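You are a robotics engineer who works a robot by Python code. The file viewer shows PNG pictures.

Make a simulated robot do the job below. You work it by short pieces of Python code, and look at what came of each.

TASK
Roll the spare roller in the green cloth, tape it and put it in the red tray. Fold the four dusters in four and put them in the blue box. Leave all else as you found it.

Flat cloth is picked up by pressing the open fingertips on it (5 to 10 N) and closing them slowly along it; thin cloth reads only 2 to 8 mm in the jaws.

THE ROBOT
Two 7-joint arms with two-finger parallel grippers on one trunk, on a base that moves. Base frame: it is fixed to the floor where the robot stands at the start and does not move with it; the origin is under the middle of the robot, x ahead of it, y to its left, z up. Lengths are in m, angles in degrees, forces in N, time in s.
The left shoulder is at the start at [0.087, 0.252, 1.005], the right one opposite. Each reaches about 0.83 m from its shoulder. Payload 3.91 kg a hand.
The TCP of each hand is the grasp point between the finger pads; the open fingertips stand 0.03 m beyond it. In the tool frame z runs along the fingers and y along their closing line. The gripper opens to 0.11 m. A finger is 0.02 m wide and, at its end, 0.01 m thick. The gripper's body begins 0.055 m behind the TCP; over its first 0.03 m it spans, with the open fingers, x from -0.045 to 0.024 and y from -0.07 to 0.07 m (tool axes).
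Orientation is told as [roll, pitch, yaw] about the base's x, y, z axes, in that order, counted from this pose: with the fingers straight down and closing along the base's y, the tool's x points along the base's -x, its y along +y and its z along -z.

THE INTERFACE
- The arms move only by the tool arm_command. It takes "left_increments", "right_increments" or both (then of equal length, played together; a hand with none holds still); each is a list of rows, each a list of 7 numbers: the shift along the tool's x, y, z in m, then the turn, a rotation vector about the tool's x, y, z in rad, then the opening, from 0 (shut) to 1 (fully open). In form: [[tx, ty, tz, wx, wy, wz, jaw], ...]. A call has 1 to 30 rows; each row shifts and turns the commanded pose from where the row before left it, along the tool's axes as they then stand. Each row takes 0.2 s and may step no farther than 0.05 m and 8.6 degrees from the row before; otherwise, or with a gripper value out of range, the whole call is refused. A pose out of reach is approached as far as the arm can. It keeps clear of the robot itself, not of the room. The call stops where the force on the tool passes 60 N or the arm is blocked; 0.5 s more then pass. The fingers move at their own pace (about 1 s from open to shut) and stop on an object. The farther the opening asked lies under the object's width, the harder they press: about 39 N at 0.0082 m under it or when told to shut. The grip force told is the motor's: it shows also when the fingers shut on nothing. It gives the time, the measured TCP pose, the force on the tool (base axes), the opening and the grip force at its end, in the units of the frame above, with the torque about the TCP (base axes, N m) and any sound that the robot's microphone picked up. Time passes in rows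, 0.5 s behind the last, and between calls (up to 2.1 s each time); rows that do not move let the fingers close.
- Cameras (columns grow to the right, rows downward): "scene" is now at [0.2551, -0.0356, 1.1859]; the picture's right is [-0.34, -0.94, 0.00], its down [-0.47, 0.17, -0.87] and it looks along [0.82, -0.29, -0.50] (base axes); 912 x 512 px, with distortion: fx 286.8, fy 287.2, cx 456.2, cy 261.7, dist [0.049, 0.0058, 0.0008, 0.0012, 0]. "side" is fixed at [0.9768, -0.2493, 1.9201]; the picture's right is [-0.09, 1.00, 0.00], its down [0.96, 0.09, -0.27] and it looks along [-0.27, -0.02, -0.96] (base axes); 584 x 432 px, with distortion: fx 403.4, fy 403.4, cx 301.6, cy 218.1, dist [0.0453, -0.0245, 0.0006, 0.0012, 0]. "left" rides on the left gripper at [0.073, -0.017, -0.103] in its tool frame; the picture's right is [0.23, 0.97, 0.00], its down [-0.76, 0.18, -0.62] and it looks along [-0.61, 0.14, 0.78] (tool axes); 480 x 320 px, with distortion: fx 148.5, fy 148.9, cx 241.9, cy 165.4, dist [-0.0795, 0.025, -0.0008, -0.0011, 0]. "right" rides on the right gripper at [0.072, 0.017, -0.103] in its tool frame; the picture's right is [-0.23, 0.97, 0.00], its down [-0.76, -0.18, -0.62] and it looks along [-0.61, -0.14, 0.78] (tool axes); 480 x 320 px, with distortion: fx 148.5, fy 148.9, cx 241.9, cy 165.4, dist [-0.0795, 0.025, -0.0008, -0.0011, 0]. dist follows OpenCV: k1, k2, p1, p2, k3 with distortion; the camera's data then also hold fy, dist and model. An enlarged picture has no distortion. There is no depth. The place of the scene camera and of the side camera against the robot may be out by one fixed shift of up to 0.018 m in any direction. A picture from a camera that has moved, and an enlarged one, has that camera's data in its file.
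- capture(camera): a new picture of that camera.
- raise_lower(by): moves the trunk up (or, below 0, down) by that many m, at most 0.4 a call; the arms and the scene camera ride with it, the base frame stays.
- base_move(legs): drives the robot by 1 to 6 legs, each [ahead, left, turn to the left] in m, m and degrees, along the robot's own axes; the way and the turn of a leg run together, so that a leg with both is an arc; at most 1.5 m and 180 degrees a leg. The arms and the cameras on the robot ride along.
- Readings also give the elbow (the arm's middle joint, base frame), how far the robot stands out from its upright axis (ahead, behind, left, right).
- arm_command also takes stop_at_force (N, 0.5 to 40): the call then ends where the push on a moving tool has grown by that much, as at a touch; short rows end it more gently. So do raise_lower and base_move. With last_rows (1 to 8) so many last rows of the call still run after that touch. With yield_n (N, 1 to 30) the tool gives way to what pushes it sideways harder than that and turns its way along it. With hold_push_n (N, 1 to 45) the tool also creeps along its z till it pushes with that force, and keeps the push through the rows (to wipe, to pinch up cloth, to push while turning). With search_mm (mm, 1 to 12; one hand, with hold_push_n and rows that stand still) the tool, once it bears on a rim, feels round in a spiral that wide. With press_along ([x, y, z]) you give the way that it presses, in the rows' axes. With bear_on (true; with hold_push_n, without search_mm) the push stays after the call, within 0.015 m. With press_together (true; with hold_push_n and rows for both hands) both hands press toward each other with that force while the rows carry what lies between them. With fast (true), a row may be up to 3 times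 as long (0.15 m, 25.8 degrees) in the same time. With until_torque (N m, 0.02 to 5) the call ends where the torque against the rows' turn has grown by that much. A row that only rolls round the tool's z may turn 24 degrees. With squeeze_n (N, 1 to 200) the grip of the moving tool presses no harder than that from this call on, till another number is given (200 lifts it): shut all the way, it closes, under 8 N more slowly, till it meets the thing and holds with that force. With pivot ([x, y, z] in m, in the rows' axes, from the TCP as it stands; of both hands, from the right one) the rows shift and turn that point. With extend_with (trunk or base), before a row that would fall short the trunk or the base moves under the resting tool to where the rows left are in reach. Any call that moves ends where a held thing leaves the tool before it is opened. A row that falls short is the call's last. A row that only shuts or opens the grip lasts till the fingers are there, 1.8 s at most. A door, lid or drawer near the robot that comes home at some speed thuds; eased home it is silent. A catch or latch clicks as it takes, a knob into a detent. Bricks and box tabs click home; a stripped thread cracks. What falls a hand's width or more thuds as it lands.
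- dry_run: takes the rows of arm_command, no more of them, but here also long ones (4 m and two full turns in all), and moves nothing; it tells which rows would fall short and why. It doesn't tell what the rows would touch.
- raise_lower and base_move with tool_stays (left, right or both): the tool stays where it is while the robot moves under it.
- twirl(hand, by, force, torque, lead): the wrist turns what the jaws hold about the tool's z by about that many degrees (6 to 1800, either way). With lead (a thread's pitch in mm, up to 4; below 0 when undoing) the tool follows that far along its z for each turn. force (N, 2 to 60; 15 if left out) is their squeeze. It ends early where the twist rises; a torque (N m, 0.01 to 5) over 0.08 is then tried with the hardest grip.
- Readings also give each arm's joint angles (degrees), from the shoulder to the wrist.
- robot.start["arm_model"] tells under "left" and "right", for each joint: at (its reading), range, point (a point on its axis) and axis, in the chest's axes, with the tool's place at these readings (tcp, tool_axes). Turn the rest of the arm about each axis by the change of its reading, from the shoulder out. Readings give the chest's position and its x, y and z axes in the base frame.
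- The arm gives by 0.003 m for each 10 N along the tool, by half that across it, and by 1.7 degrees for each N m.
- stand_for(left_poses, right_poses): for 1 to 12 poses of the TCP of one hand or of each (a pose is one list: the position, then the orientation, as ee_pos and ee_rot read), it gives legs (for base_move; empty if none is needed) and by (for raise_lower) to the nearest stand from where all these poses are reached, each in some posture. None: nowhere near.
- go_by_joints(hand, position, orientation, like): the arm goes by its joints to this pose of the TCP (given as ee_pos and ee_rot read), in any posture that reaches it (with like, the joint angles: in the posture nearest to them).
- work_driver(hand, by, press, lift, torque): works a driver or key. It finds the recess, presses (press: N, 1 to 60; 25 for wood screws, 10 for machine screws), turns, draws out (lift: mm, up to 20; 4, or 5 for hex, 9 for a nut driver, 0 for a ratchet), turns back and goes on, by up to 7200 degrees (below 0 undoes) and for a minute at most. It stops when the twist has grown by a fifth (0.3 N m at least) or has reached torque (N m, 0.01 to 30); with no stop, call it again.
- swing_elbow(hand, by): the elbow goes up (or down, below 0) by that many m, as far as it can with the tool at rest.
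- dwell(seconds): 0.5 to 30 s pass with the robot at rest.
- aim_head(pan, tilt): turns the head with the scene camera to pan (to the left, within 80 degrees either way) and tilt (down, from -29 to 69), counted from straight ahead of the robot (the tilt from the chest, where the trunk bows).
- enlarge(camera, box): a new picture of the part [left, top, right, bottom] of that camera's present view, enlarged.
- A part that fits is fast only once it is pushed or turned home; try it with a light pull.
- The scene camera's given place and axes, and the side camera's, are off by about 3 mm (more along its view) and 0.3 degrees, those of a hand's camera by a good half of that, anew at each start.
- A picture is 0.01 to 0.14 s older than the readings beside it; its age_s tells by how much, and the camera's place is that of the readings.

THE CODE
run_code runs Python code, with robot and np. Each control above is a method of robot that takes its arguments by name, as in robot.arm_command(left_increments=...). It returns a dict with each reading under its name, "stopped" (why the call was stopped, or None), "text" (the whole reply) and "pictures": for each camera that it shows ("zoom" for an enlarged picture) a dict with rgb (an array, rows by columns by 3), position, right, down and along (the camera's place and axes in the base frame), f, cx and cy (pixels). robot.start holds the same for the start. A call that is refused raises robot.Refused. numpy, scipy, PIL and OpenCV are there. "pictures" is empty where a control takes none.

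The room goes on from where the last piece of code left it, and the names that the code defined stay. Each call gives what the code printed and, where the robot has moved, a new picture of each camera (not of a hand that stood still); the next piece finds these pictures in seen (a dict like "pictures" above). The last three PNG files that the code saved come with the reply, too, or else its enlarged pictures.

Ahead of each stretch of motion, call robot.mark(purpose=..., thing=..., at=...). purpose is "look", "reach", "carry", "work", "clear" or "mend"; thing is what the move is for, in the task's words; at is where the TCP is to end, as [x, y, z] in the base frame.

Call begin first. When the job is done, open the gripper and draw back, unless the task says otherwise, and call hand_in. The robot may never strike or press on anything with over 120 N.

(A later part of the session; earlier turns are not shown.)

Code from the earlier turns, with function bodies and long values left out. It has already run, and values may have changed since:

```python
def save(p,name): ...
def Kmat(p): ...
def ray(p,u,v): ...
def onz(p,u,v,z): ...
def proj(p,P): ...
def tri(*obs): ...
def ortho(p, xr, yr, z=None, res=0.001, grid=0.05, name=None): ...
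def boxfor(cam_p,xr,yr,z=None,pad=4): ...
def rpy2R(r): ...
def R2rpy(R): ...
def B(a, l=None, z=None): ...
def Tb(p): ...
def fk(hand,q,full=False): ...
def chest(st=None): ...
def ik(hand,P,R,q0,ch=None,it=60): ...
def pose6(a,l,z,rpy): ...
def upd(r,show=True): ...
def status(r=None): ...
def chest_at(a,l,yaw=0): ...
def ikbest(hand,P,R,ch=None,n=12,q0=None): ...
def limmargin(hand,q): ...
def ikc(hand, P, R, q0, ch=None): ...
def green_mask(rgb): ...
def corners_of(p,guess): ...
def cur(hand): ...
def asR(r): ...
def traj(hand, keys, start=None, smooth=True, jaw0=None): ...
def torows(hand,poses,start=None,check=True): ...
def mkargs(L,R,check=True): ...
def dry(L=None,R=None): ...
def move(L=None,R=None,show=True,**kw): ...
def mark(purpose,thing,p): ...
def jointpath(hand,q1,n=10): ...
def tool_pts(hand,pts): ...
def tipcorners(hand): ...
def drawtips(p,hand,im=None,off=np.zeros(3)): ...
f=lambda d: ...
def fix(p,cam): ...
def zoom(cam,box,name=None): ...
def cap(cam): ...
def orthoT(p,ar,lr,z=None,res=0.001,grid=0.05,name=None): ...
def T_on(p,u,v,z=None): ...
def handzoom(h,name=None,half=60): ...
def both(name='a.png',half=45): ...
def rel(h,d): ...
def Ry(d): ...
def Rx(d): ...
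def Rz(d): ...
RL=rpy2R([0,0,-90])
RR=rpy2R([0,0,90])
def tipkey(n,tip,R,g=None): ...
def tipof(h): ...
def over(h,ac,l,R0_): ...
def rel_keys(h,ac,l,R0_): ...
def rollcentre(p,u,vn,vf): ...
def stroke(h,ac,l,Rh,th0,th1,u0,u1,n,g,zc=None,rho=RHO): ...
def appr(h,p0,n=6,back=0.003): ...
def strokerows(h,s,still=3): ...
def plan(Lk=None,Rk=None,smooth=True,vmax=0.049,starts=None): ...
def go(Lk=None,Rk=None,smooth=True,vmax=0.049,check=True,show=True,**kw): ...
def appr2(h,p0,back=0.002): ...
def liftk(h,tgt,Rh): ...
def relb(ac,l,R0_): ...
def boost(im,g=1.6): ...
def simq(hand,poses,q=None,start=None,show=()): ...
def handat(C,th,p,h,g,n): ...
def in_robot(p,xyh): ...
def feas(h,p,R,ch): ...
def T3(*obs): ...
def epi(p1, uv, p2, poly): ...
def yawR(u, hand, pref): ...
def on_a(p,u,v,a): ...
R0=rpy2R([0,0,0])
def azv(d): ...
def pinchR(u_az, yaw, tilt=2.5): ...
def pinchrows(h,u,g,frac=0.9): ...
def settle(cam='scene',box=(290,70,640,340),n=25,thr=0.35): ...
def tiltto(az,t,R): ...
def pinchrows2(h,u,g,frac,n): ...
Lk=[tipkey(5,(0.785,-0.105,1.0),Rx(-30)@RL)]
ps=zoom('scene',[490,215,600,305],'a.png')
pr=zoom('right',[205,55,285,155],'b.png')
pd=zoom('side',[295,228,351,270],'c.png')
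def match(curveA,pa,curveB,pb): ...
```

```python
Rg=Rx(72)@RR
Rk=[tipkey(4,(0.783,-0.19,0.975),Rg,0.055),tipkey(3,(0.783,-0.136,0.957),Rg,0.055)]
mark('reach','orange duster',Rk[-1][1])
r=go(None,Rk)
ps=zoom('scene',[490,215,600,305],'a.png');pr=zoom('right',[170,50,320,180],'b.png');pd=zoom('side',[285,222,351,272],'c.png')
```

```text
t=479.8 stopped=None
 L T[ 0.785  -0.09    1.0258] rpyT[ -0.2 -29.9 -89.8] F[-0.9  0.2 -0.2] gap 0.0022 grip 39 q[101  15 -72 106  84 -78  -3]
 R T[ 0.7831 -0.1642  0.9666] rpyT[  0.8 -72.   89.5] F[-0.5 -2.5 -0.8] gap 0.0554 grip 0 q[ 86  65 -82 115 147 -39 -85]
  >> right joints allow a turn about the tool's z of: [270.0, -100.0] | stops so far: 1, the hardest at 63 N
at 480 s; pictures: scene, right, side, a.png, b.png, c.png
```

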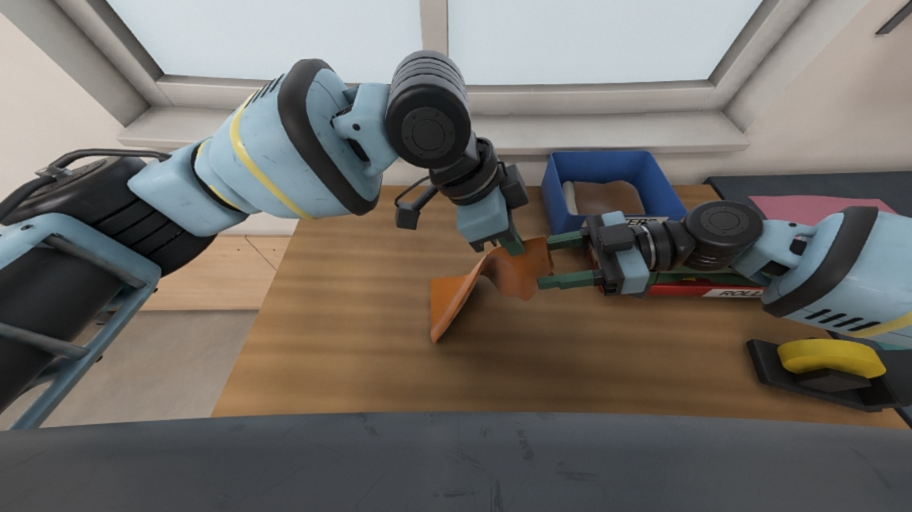

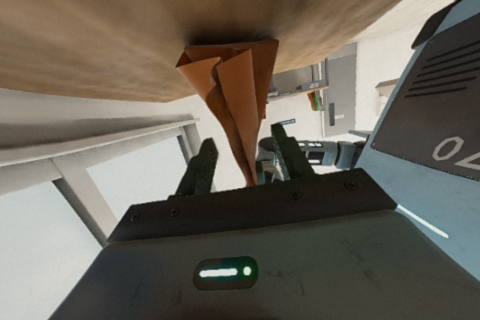

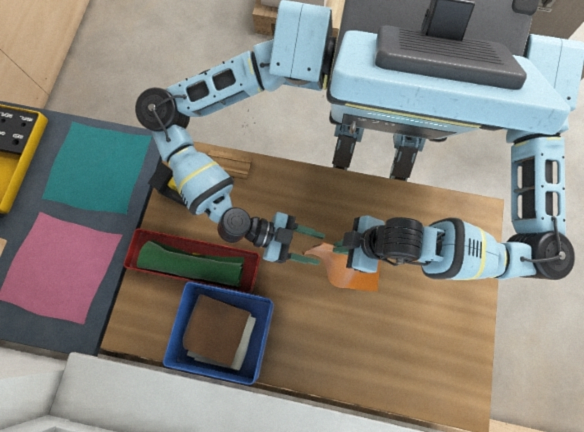

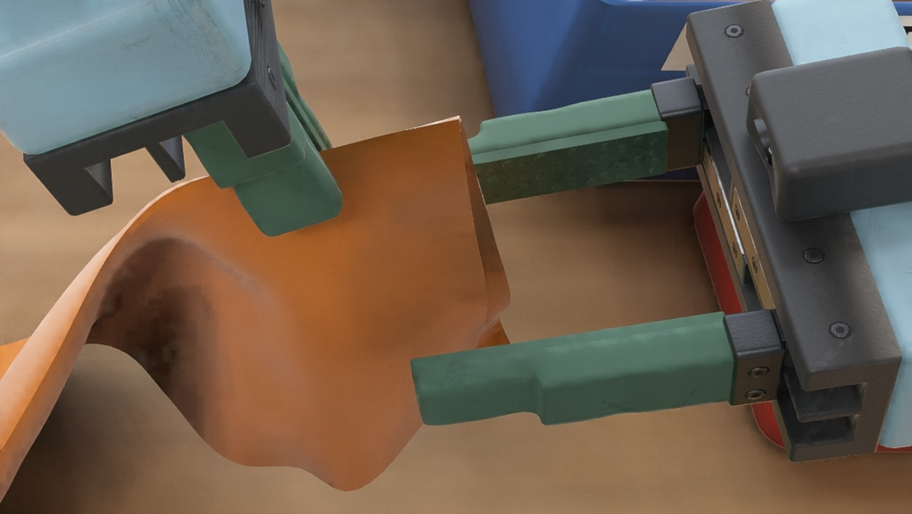

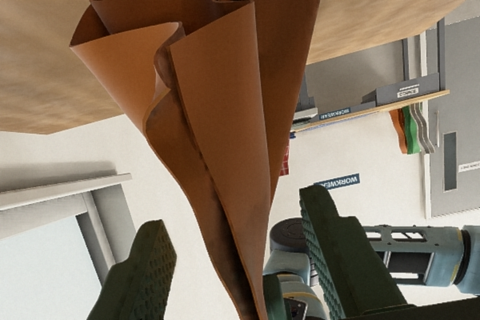

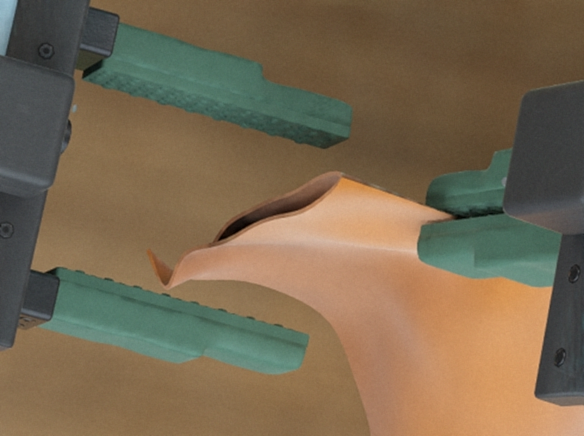

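```python
r=go(None,[(1,None,None,0.0),(1,None,None,0.0)])
ps=zoom('scene',[490,215,600,305],'a.png');pr=zoom('right',[170,50,320,180],'b.png')
```

```text
t=481.0 stopped=None
 L T[ 0.7849 -0.0901  1.0257] rpyT[ -0.2 -29.9 -89.8] F[-0.9  0.2 -0.4] gap 0.0022 grip 39 q[101  15 -72 106  84 -78  -3]
 R T[ 0.7831 -0.1645  0.9667] rpyT[  0.7 -72.   89.6] F[-0.5 -2.4 -0.8] gap 0.0026 grip 39 q[ 86  65 -82 115 147 -39 -85]
  >> left_mean force: [-0.8, 0.24, -0.32] | right_mean force: [-0.5, -2.4, -0.81] | right joints allow a turn about the tool's z of: [270.0, -100.0] | stops so far: 1, the hardest at 63 N
at 482 s; pictures: scene, right, side, a.png, b.png
```

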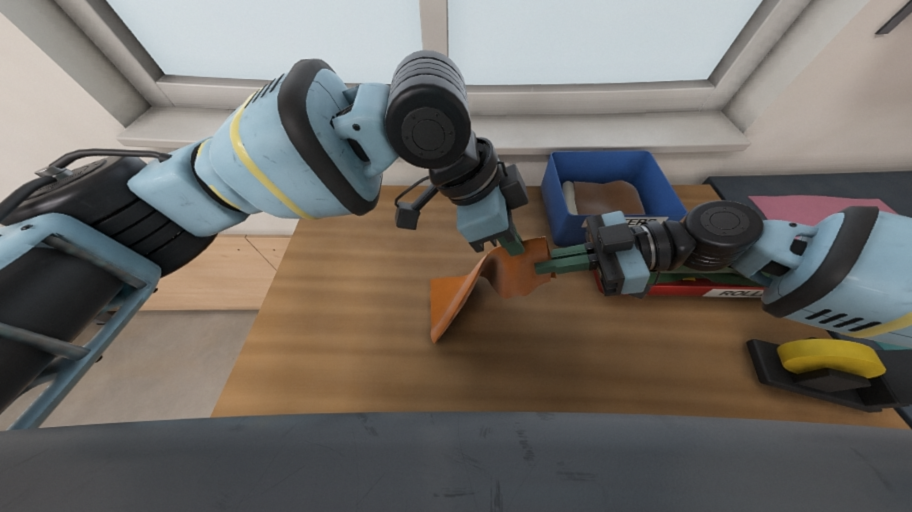

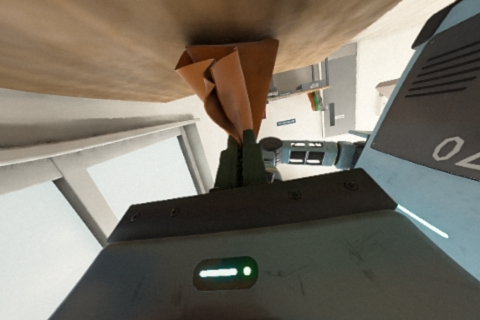

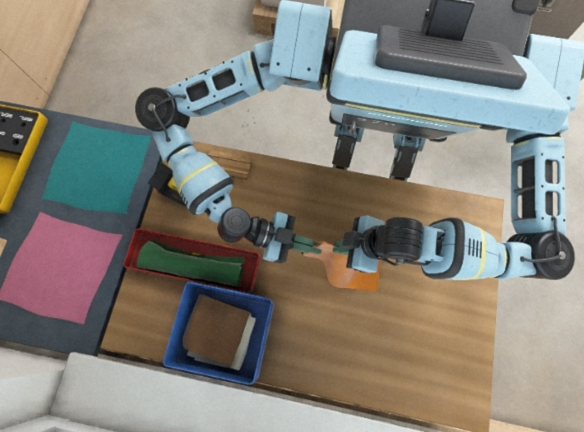

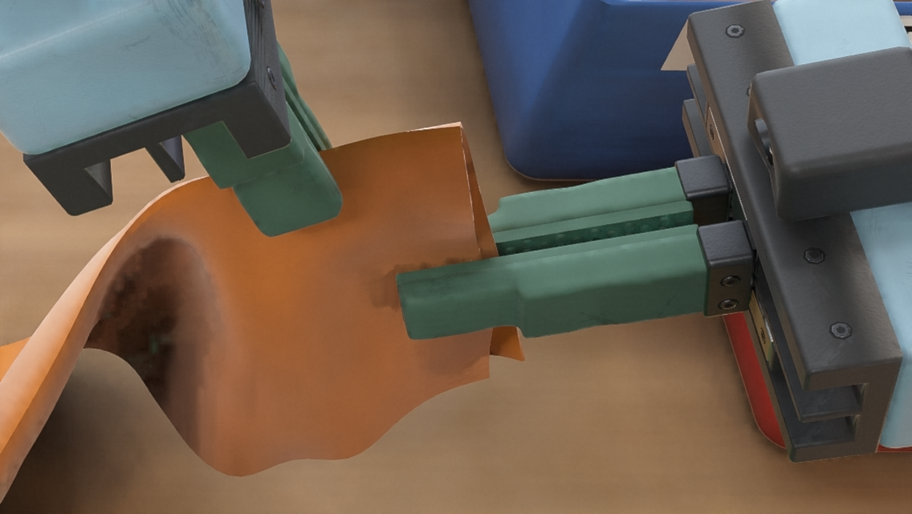

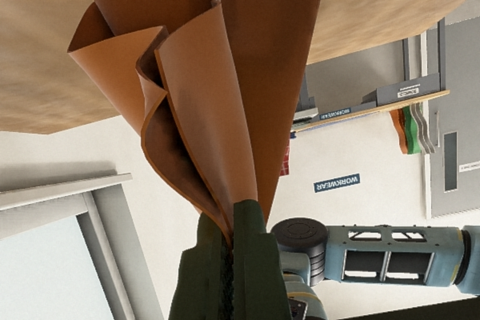

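```python
pbs=zoom('scene',[535,140,695,230],'a.png');pbd=zoom('side',[150,275,290,390],'b.png')
```

```text
at 482 s; pictures: a.png, b.png
```

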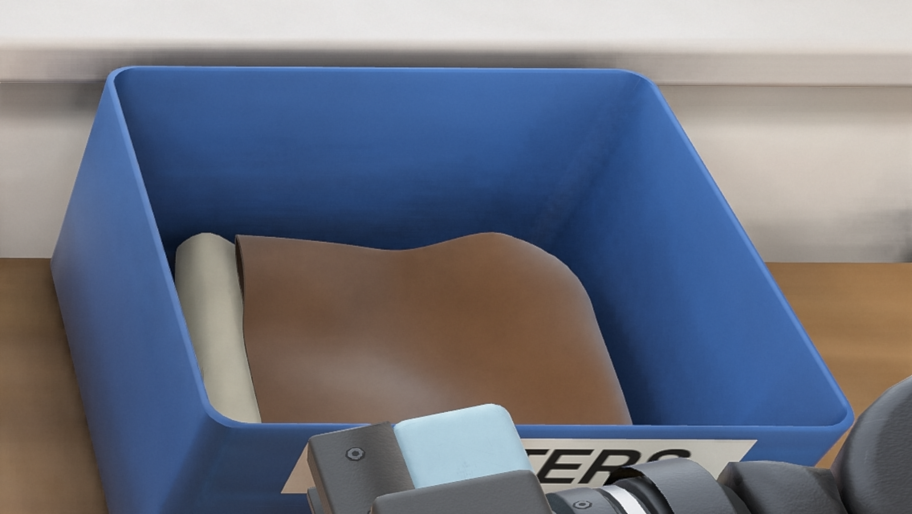

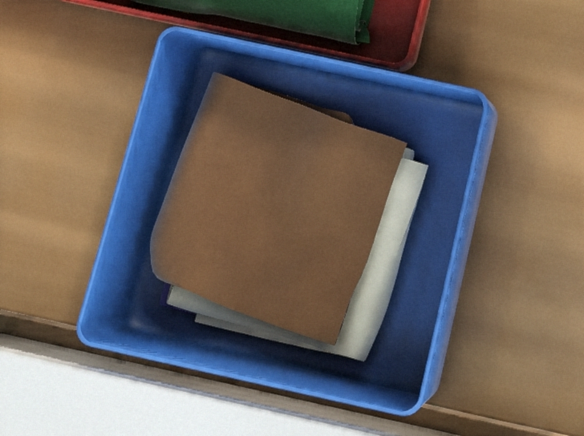

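```python
print('brown far-left',T3((pbs,236,236),(pbd,335,344)))
def m1(uv,curve): match([uv],pbs,curve,pbd)
fe=[(335,344),(290,327),(240,308),(200,293),(165,282),(152,265)]
for uv in [(300,239),(395,250),(450,241),(495,233),(560,260)]: m1(uv,fe)
for nm,uv in dict(nl=(407,143),nr=(215,72),fr=(152,262),mr=(172,175),ml=(370,240)).items(): print(nm,T_on(pbd,*uv,0.865))
print('cream',T3((pbs,205,233),(pbd,355,359)),T_on(pbd,428,165,0.85))
for uv in [(170,30),(490,95),(415,410),(82,340)]: print('rim',T_on(pbd,*uv,0.921))
```

```text
brown far-left (array([ 1.0952, -0.3013,  0.8541]), [0.0006, 0.0006])
(300, 239) [ 1.0913 -0.3258  0.8561] [0.0004 0.0004] [301. 331.]
(395, 250) [ 1.0861 -0.3651  0.8548] [0.0003 0.0003] [245. 310.]
(450, 241) [ 1.0826 -0.3838  0.8626] [0.0003 0.0003] [216. 299.]
(495, 233) [ 1.0801 -0.399   0.8689] [0.0001 0.0001] [192. 290.]
(560, 260) [ 1.0734 -0.4275  0.8606] [0.0002 0.0002] [156. 270.]
nl [ 0.9613 -0.2843  0.865 ]
nr [ 0.9416 -0.4227  0.865 ]
fr [ 1.0686 -0.4303  0.865 ]
mr [ 1.0127 -0.4326  0.865 ]
ml [ 1.0267 -0.2936  0.865 ]
cream (array([ 1.1012, -0.2885,  0.8511]), [0.0012, 0.0012]) [ 0.9722 -0.269   0.85  ]
rim [ 0.9239 -0.4436  0.921 ]
rim [ 0.923 -0.232  0.921]
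rim [ 1.115  -0.2354  0.921 ]
rim [ 1.1168 -0.4446  0.921 ]
at 482 s; pictures: none, as the robot has not moved
```

```python
PL,RLc=cur('left');PR,_=cur('right')
Lk=[(2,None,None,0.036),(3,PL+np.array([0,0.045,0.055]),None,0.04),(7,(0.75,0.10,1.13),Rx(-20)@rpy2R([0,0,-75]),0.08),(10,(0.69,0.24,1.12),rpy2R([0,0,-45]),0.11)]
Rk=[(2,None,None,None),(3,PR+np.array([0,0,0.03]),Rx(62)@RR,None),(7,(0.80,-0.17,1.13),Rx(20)@rpy2R([0,0,72]),None),(10,(0.95,-0.225,1.225),R0,None)]
L,R=plan(Lk,Rk);print(len(L));print(robot.dry_run(**mkargs(L,R))['text'][:400])
print(np.round([x[0] for x in R],3)[-11:])
mark('carry','orange duster',Rk[-1][1])
r=go(Lk,Rk)
```

```text
22
every row is in reach
[[ 0.8   -0.17   1.13 ]
 [ 0.805 -0.172  1.143]
 [ 0.814 -0.175  1.155]
 [ 0.824 -0.179  1.167]
 [ 0.837 -0.183  1.178]
 [ 0.852 -0.189  1.189]
 [ 0.869 -0.195  1.198]
 [ 0.887 -0.202  1.207]
 [ 0.907 -0.209  1.214]
 [ 0.928 -0.217  1.22 ]
 [ 0.95  -0.225  1.225]]
t=486.8 stopped=None
 L T[0.6904 0.2405 1.1196] rpyT[  0.   -0.1 -45. ] F[0.1 0.  0. ] gap 0.1101 grip 0 q[ 122   61  -68  133  114 -108   31]
 R T[ 0.9489 -0.2255  1.2248] rpyT[-0.1  0.  -0.3] F[-0.3 -0.1 -0.6] gap 0.0026 grip 39 q[ 148   23 -107   59  118 -103   35]
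  >> left joints allow a turn about the tool's z of: [200.0, -140.0] | right joints allow a turn about the tool's z of: [150.0, -210.0] | stops so far: 1, the hardest at 63 N
at 487 s; pictures: scene, right, left, side
```

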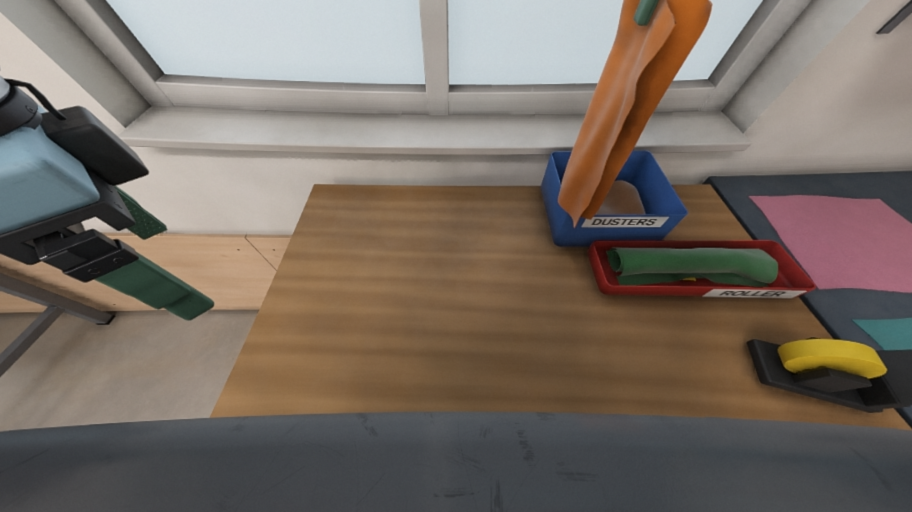

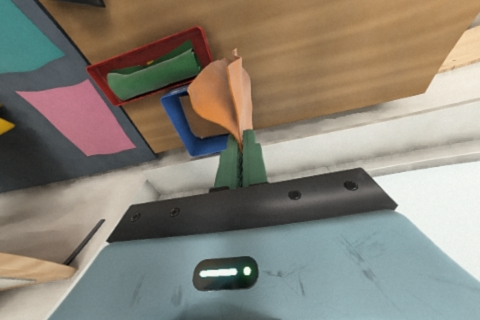

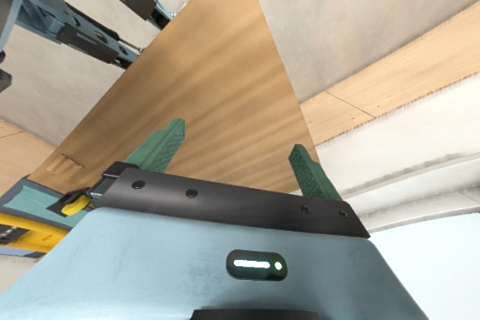

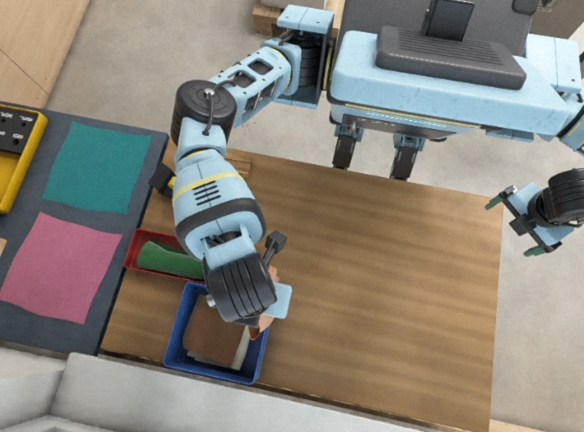

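```python
ps=zoom('scene',[500,40,720,260],'a.png');pd=zoom('side',[200,260,330,360],'b.png');pr=zoom('right',[160,20,320,180],'c.png')
```

```text
at 489 s; pictures: a.png, b.png, c.png
```

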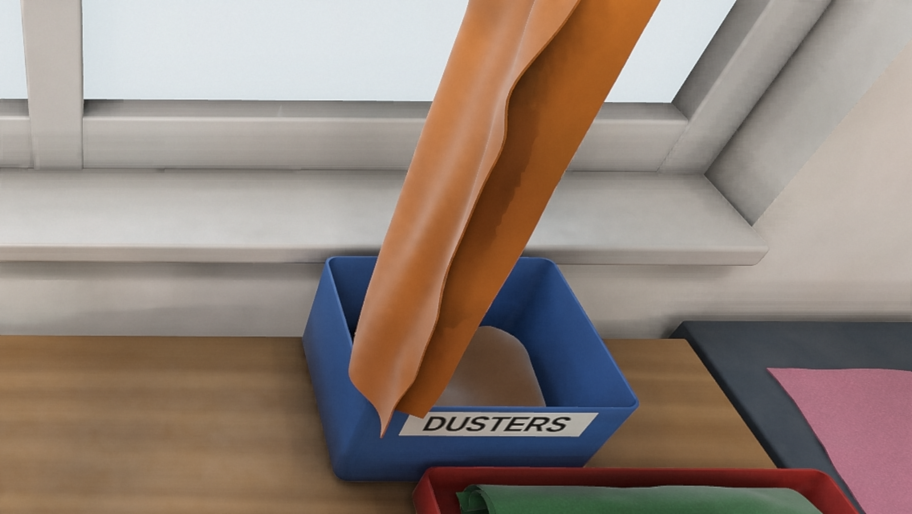

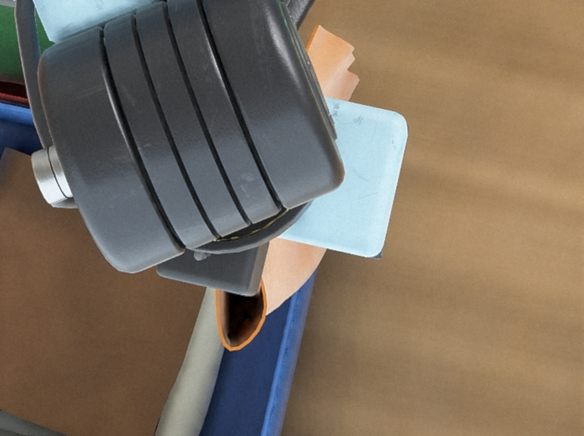

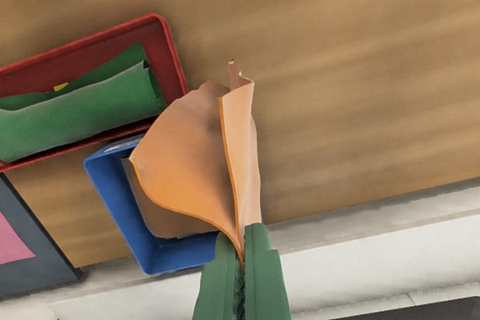

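```python
ps2=zoom('scene',[545,160,645,240],'a.png');pr2=zoom('right',[195,35,275,105],'b.png');ps3=zoom('scene',[590,0,730,100],'c.png')
print(T3((ps,382,436),(pr,232,60)))
print(T3((ps,424,418),(pr,190,92)))
```

```text
(array([ 0.8675, -0.22  ,  0.9451]), [0.0012, 0.0012])
(array([ 0.8872, -0.2659,  0.9401]), [0.0071, 0.0071])
at 489 s; pictures: a.png, b.png, c.png
```

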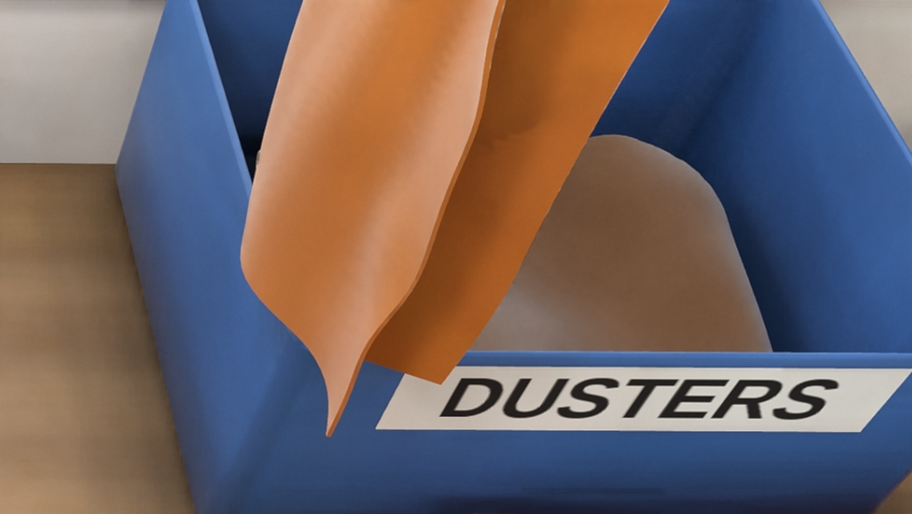

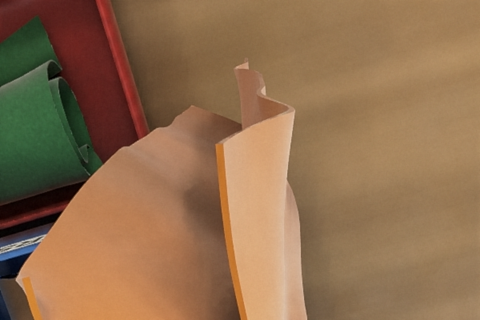

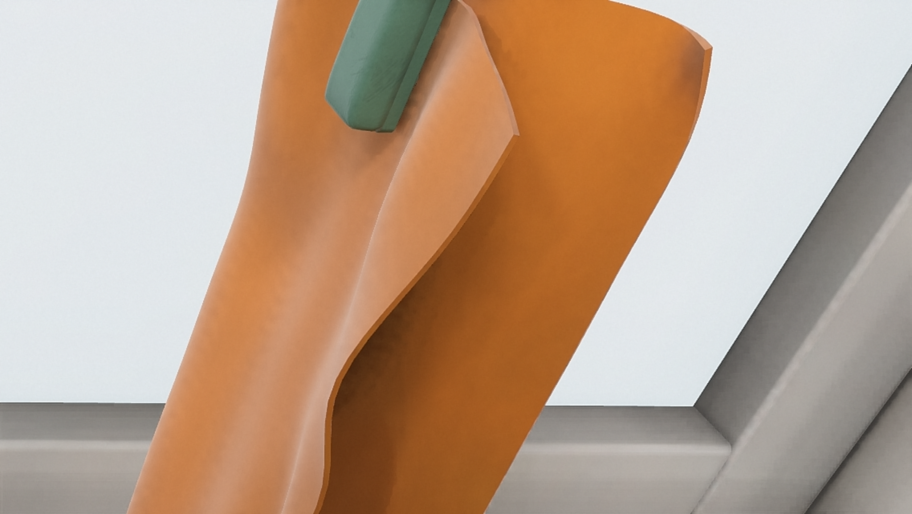

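```python
print('botL',T3((ps2,329,436),(pr2,247,63)))
print('botR',T3((ps2,441,384),(pr2,192,106)))
print('topL',T3((ps3,517,134),(pr2,219,144)))
print('topR',T3((ps3,710,47),(pr2,20,279)))
print('crease top', T_on(pd,234,348,1.21), 'bulge', T_on(ps2,241,262,0.945))
match([(470,343),(530,245),(590,135),(660,12)],ps2,[(192,106),(165,128),(120,150),(80,187),(45,232),(20,279)],pr2)
pd2=zoom('side',[240,255,300,345],'a.png')
```

```text
botL (array([ 0.8682, -0.2201,  0.9427]), [0.0018, 0.0018])
botR (array([ 0.878 , -0.2492,  0.9523]), [0.0014, 0.0014])
topL (array([ 0.8818, -0.2204,  1.2112]), [0.002, 0.002])
topR (array([ 0.8915, -0.2548,  1.2212]), [0.0013, 0.0013])
crease top [ 1.0125 -0.2263  1.21  ] bulge [ 0.9314 -0.2101  0.945 ]
(470, 343) [ 0.8811 -0.2544  0.9641] [0.0001 0.0001] [178. 117.]
(530, 245) [ 0.8831 -0.2574  0.9963] [0.0001 0.0001] [164. 128.]
(590, 135) [ 0.8832 -0.2572  1.0304] [0.0002 0.0002] [153. 134.]
(660, 12) [ 0.8832 -0.2573  1.0641] [0.0001 0.0001] [139. 141.]
at 489 s; pictures: a.png
```

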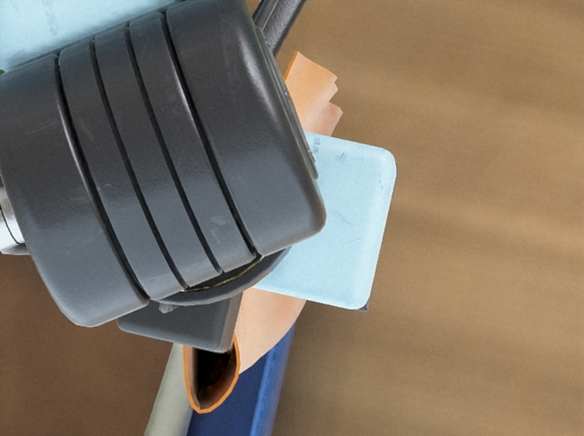

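```python
Rk=[(4,(1.018,-0.259,1.225),R0,None),(2,(1.03,-0.279,1.18),R0,None),(4,(1.03,-0.337,1.10),R0,None),(4,(1.03,-0.414,1.008),R0,None)]
L,R=plan(None,Rk);print(len(R));t=robot.dry_run(**mkargs(L,R))['text'];print(t[:500])
print(np.round([x[0] for x in R],3))
if t.startswith('every row'):
    mark('work','orange duster',Rk[-1][1])
    r=go(None,Rk)
```

```text
14
right hand would fall short: row 4 (row 4: the arm is stretched; short by 0.008 m and 0.0 degrees; another posture of the arm reaches the last pose; with extend_with the robot looks for a place from which the rows are in reach)
[[ 0.972 -0.233  1.225]
 [ 0.992 -0.241  1.225]
 [ 1.007 -0.25   1.225]
 [ 1.018 -0.259  1.225]
 [ 1.026 -0.268  1.208]
 [ 1.03  -0.279  1.18 ]
 [ 1.03  -0.291  1.16 ]
 [ 1.03  -0.306  1.14 ]
 [ 1.03  -0.321  1.121]
 [ 1.03  -0.337  1.1  ]
 [ 1.03  -0.354  1.078]
 [ 1.03  -0.373  1.056]
 [ 1.03  -0.393  1.032]
 [ 1.03  -0.414  1.008]]
at 489 s; pictures: scene, side
```

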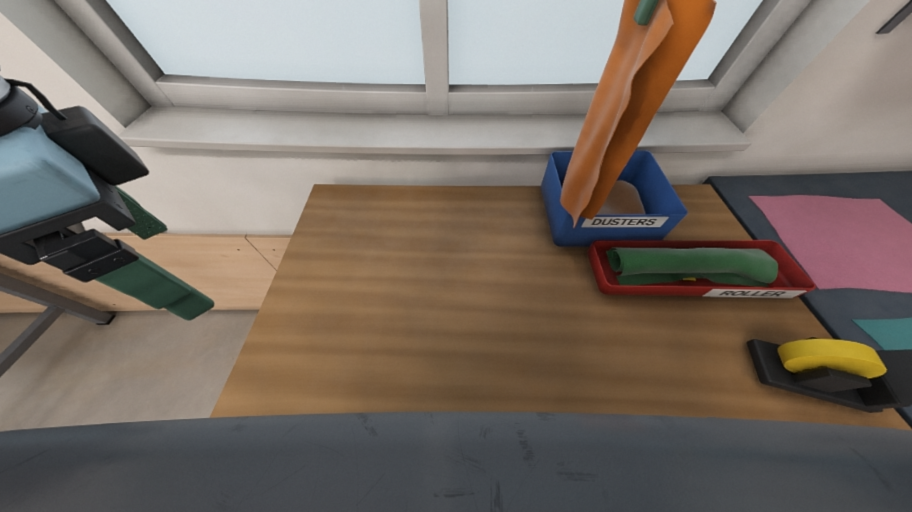

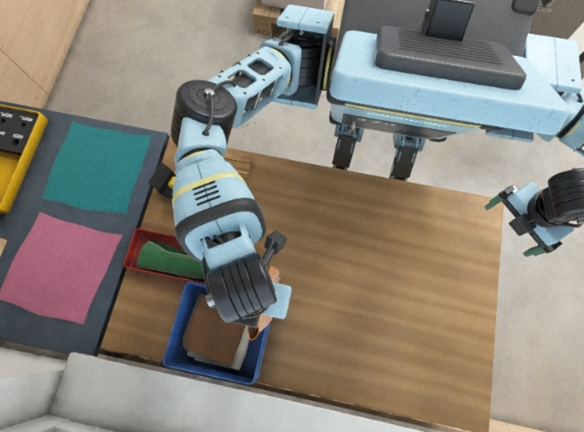

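```python
ps=zoom('scene',[535,110,715,235],'a.png');pd=zoom('side',[155,272,285,392],'b.png');pr=zoom('right',[150,10,390,190],'c.png')
```

```text
at 489 s; pictures: a.png, b.png, c.png
```

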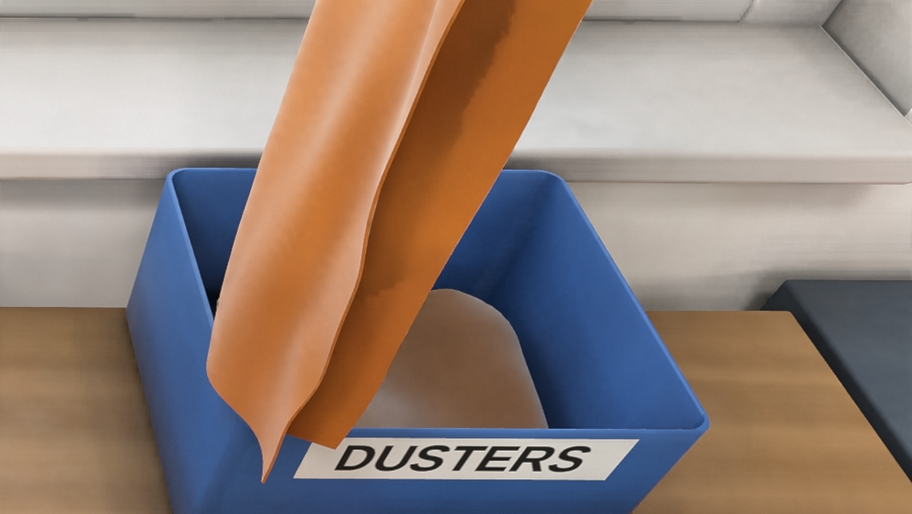

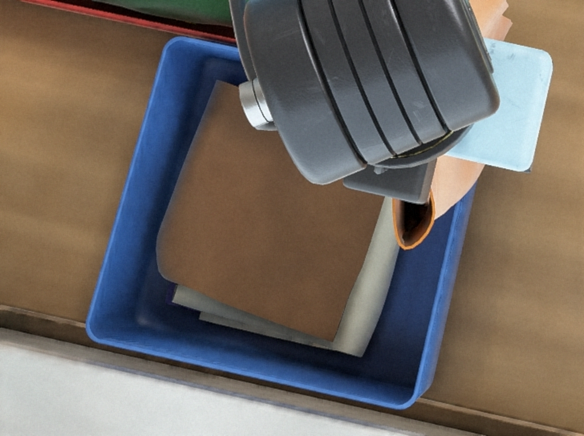

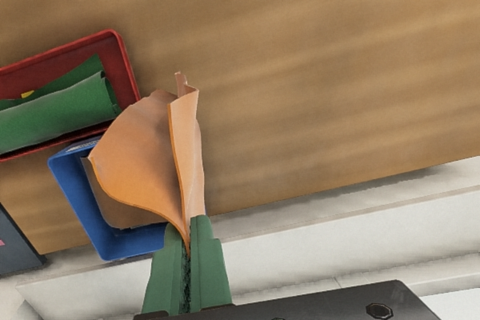

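```python
R3=Ry(-3)@R0;print(R3[:,2])
Rk=[(4,(1.010,-0.259,1.222),R3,None),(2,(1.021,-0.279,1.18),R3,None),(4,(1.023,-0.337,1.10),R3,None),(4,(1.025,-0.414,1.008),Ry(-2)@R0,None)]
L,R=plan(None,Rk);print(len(R));t=robot.dry_run(**mkargs(L,R))['text'];print(t[:500])
if t.startswith('every row'):
    mark('work','orange duster',Rk[-1][1])
    r=go(None,Rk)
```

```text
[ 0.0523  0.     -0.9986]
14
every row is in reach
t=492.1 stopped=None
 L T[0.6906 0.24   1.1198] rpyT[ -0.1  -0.2 -45.1] F[ 0.2  0.3 -0.2] gap 0.1101 grip 0 q[ 122   61  -68  133  114 -108   31]
 R T[ 1.0265 -0.4129  1.0075] rpyT[-0.  -2.1  0.4] F[-0.3 -0.3 -0.3] gap 0.0026 grip 39 q[ 125   33 -113   43  108  -84    8]
  >> right joints allow a turn about the tool's z of: [170.0, -180.0] | stops so far: 1, the hardest at 63 N
at 492 s; pictures: scene, right, side
```

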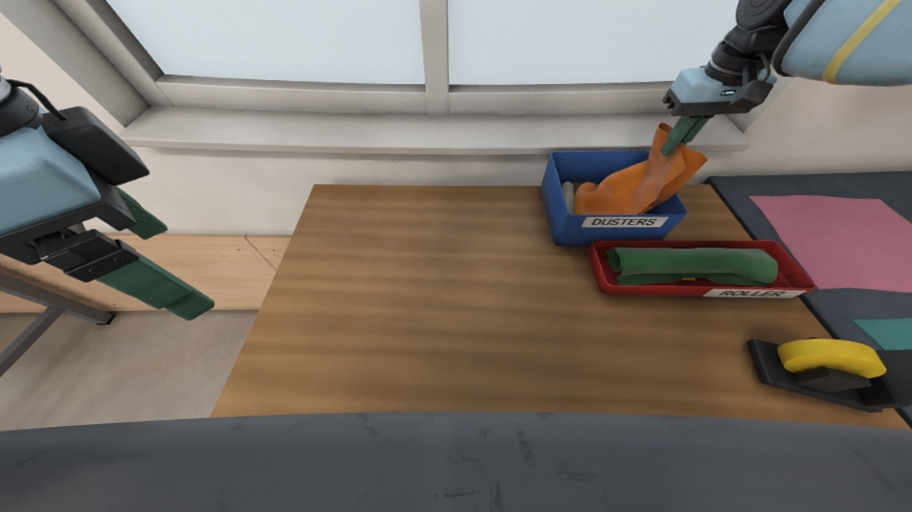

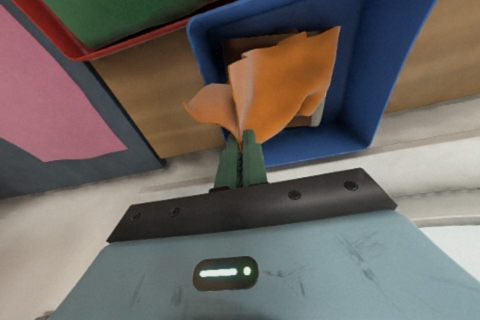

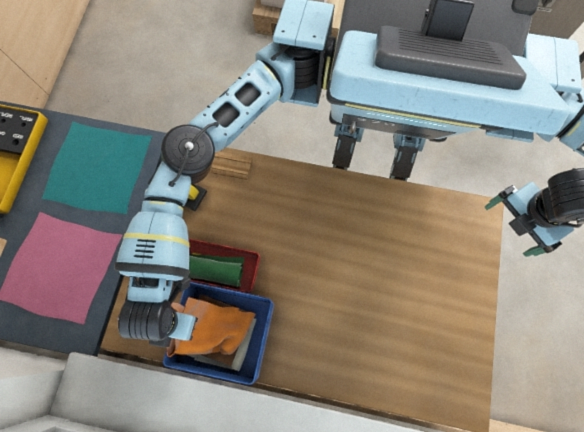

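```python
ps=zoom('scene',[550,115,715,225],'a.png');pd=zoom('side',[155,280,275,375],'b.png');pr=zoom('right',[175,10,365,150],'c.png')
```

```text
at 493 s; pictures: a.png, b.png, c.png
```

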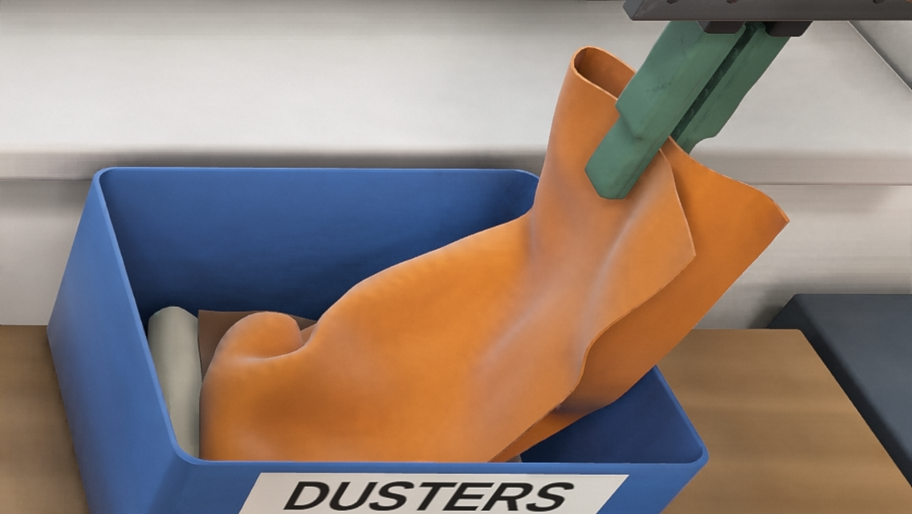

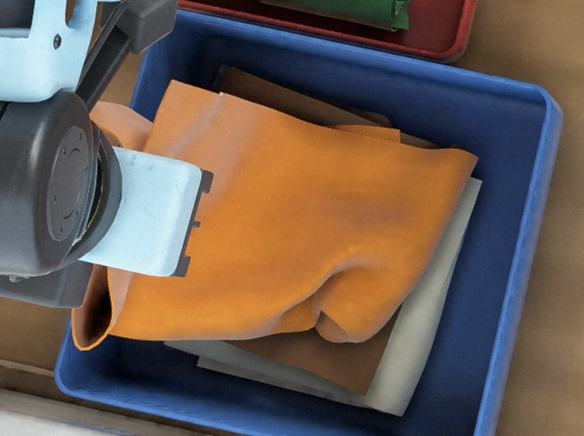

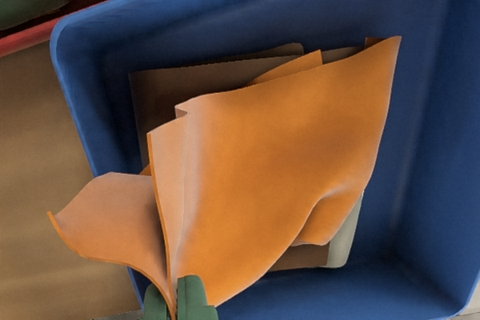

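```python
print('near corner top layer',T3((pd,477,157),(pr,400,38)))
print('bottom layer corner',T3((pd,400,130),(pr,320,51)))
print('brown near right',T3((pd,220,66),(pr,129,73)))
print('brown near left',T3((pd,385,117),(pr,302,45)))
for lean,a,l,z in [(-3,1.02,-0.405,1.165),(-4,1.017,-0.405,1.165),(-5,1.013,-0.405,1.165),(-4,1.017,-0.405,1.175),(-5,1.013,-0.41,1.175)]:
    Rk=[(4,(1.022,-0.385,1.10),Ry(-3)@R0,None),(4,(a,l,z),Ry(lean)@R0,None)]
    L,R=plan(None,Rk);print(lean,a,l,z,robot.dry_run(**mkargs(L,R))['text'][:140])
```

```text
near corner top layer (array([ 0.9615, -0.2709,  0.8648]), [0.001, 0.001])
bottom layer corner (array([ 0.9566, -0.3153,  0.8704]), [0.0005, 0.0005])
brown near right (array([ 0.9431, -0.418 ,  0.8853]), [0.0007, 0.0007])
brown near left (array([ 0.9517, -0.325 ,  0.8709]), [0.0002, 0.0002])
-3 1.02 -0.405 1.165 every row is in reach
-4 1.017 -0.405 1.165 every row is in reach
-5 1.013 -0.405 1.165 every row is in reach
-4 1.017 -0.405 1.175 every row is in reach
-5 1.013 -0.41 1.175 every row is in reach
at 493 s; pictures: scene, side
```

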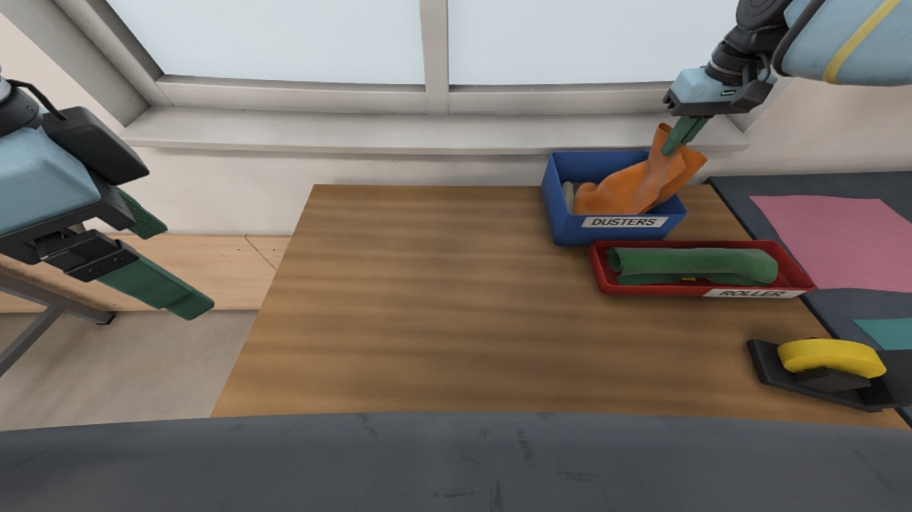

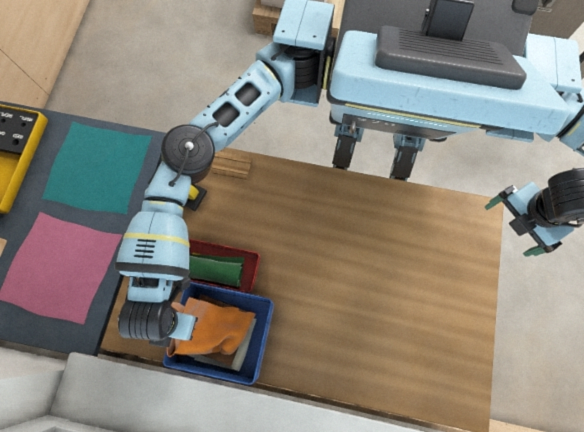

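```python
Rk=[(4,(1.022,-0.388,1.10),Ry(-3)@R0,None),(5,(1.016,-0.412,1.175),Ry(-4.5)@R0,None)]
mark('mend','orange duster',Rk[-1][1])
r=go(None,Rk)
```

```text
t=495.5 stopped=None
 L T[0.6904 0.24   1.1197] rpyT[ -0.1  -0.2 -45.1] F[0.1 0.1 0. ] gap 0.1101 grip 0 q[ 122   61  -68  133  114 -108   31]
 R T[ 1.0164 -0.4121  1.1757] rpyT[ 0.  -4.6 -0.3] F[ 0.1 -0.2 -0.6] gap 0.0026 grip 39 q[ 139   28 -110   33  108 -100    4]
  >> right joints allow a turn about the tool's z of: [170.0, -170.0] | stops so far: 1, the hardest at 63 N
at 496 s; pictures: scene, right, side
```

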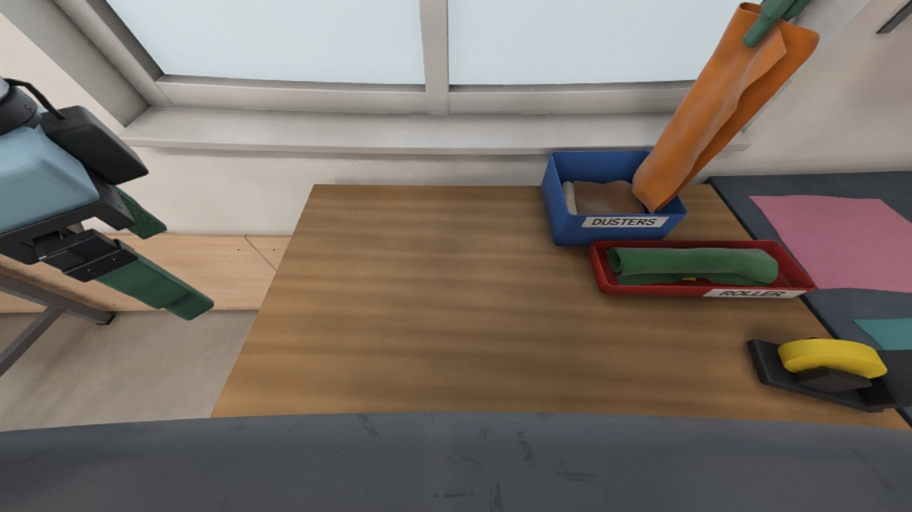

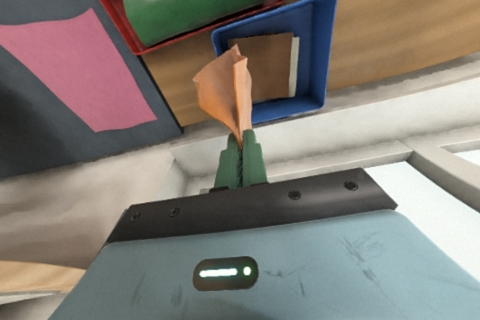

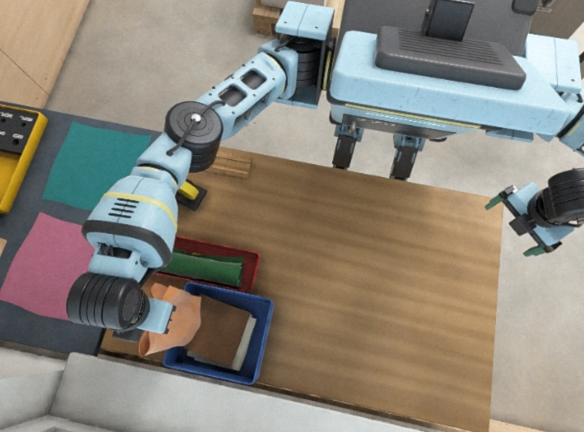

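```python
ps=zoom('scene',[550,110,730,230],'a.png');pd=zoom('side',[150,280,275,385],'b.png');pr=zoom('right',[175,30,335,170],'c.png')
```

```text
at 497 s; pictures: a.png, b.png, c.png
```

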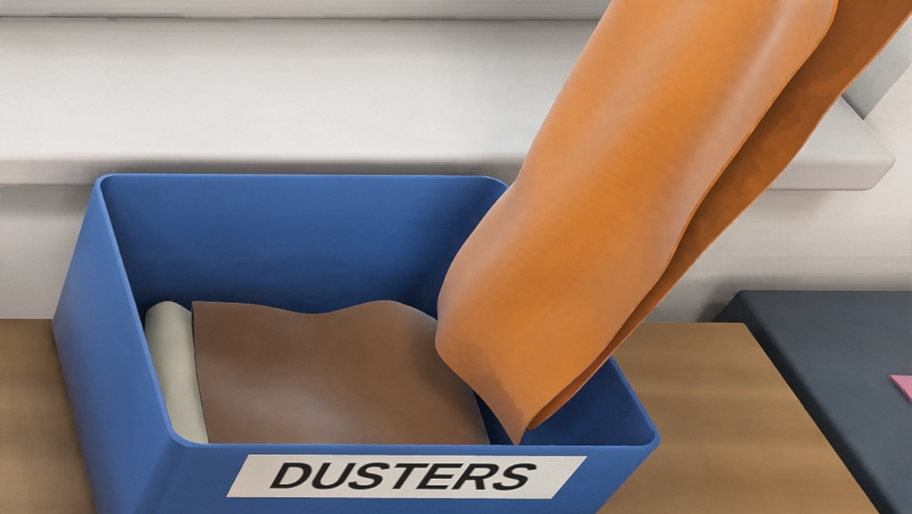

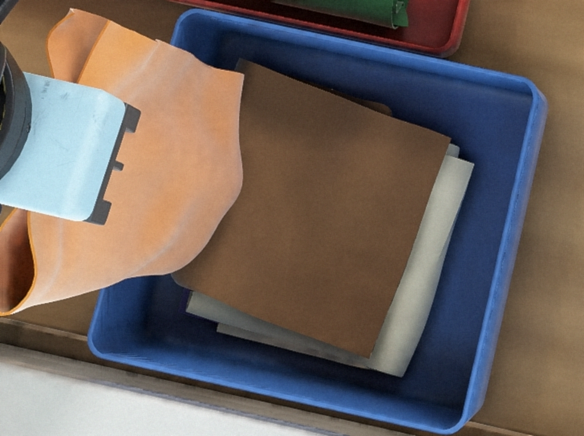

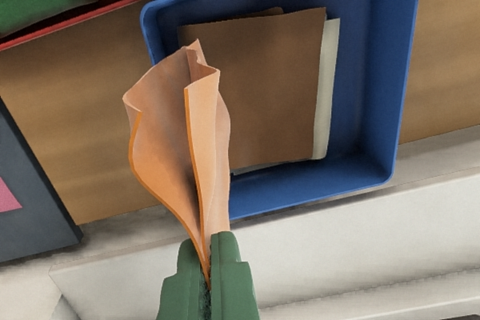

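```python
print('near corner',T3((ps,516,444),(pd,243,73),(pr,197,39)))
Rk=[(2,(1.018,-0.404,1.155),Ry(-3.5)@R0,None),(3,(1.022,-0.36,1.13),Ry(-2)@R0,None),(3,(1.025,-0.31,1.082),Ry(-1)@R0,None),(3,(1.026,-0.275,1.03),R0,None)]
L,R=plan(None,Rk);t=robot.dry_run(**mkargs(L,R))['text'];print(t[:300]);print(np.round([x[0] for x in R],3))
if t.startswith('every row'):
    mark('work','orange duster',Rk[-1][1])
    r=go(None,Rk)
```

```text
near corner (array([ 0.9511, -0.4072,  0.8926]), [0.0017, 0.0034, 0.0042])
every row is in reach
[[ 1.017 -0.41   1.165]
 [ 1.018 -0.404  1.155]
 [ 1.019 -0.393  1.147]
 [ 1.021 -0.377  1.139]
 [ 1.022 -0.36   1.13 ]
 [ 1.023 -0.343  1.116]
 [ 1.024 -0.326  1.099]
 [ 1.025 -0.31   1.082]
 [ 1.025 -0.297  1.065]
 [ 1.026 -0.285  1.048]
 [ 1.026 -0.275  1.03 ]]
t=500.0 stopped=None
 L T[0.6905 0.2401 1.1196] rpyT[ -0.1  -0.1 -45.1] F[ 0.  -0.1 -0.4] gap 0.1101 grip 0 q[ 122   61  -68  133  114 -108   31]
 R T[ 1.0252 -0.2751  1.0301] rpyT[0.2 0.1 0. ] F[-0.1 -0.6 -0.2] gap 0.0026 grip 39 q[ 128   23 -113   49  112  -86   23]
  >> right joints allow a turn about the tool's z of: [150.0, -190.0] | stops so far: 1, the hardest at 63 N
at 500 s; pictures: scene, right, side
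```

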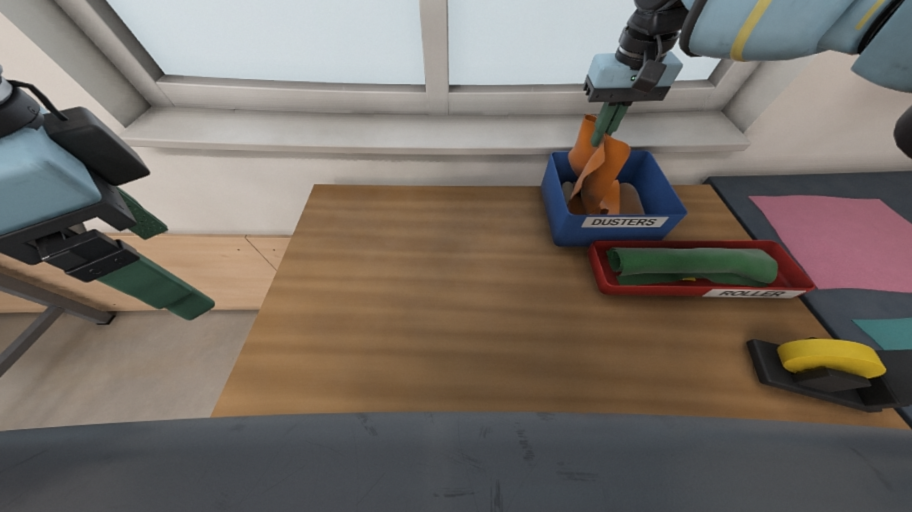

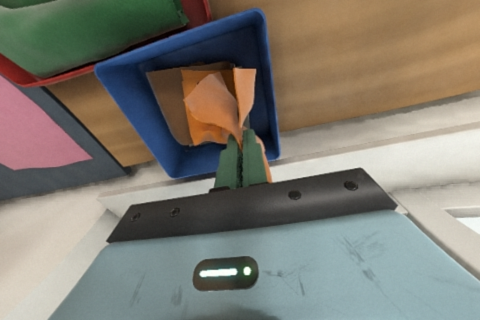

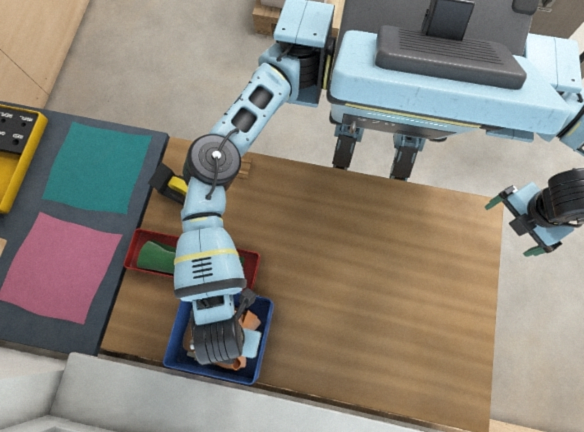

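```python
ps=zoom('scene',[535,110,715,235],'a.png');pd=zoom('side',[155,275,285,385],'b.png');pr=zoom('right',[90,20,310,190],'c.png')
```

```text
at 500 s; pictures: a.png, b.png, c.png
```

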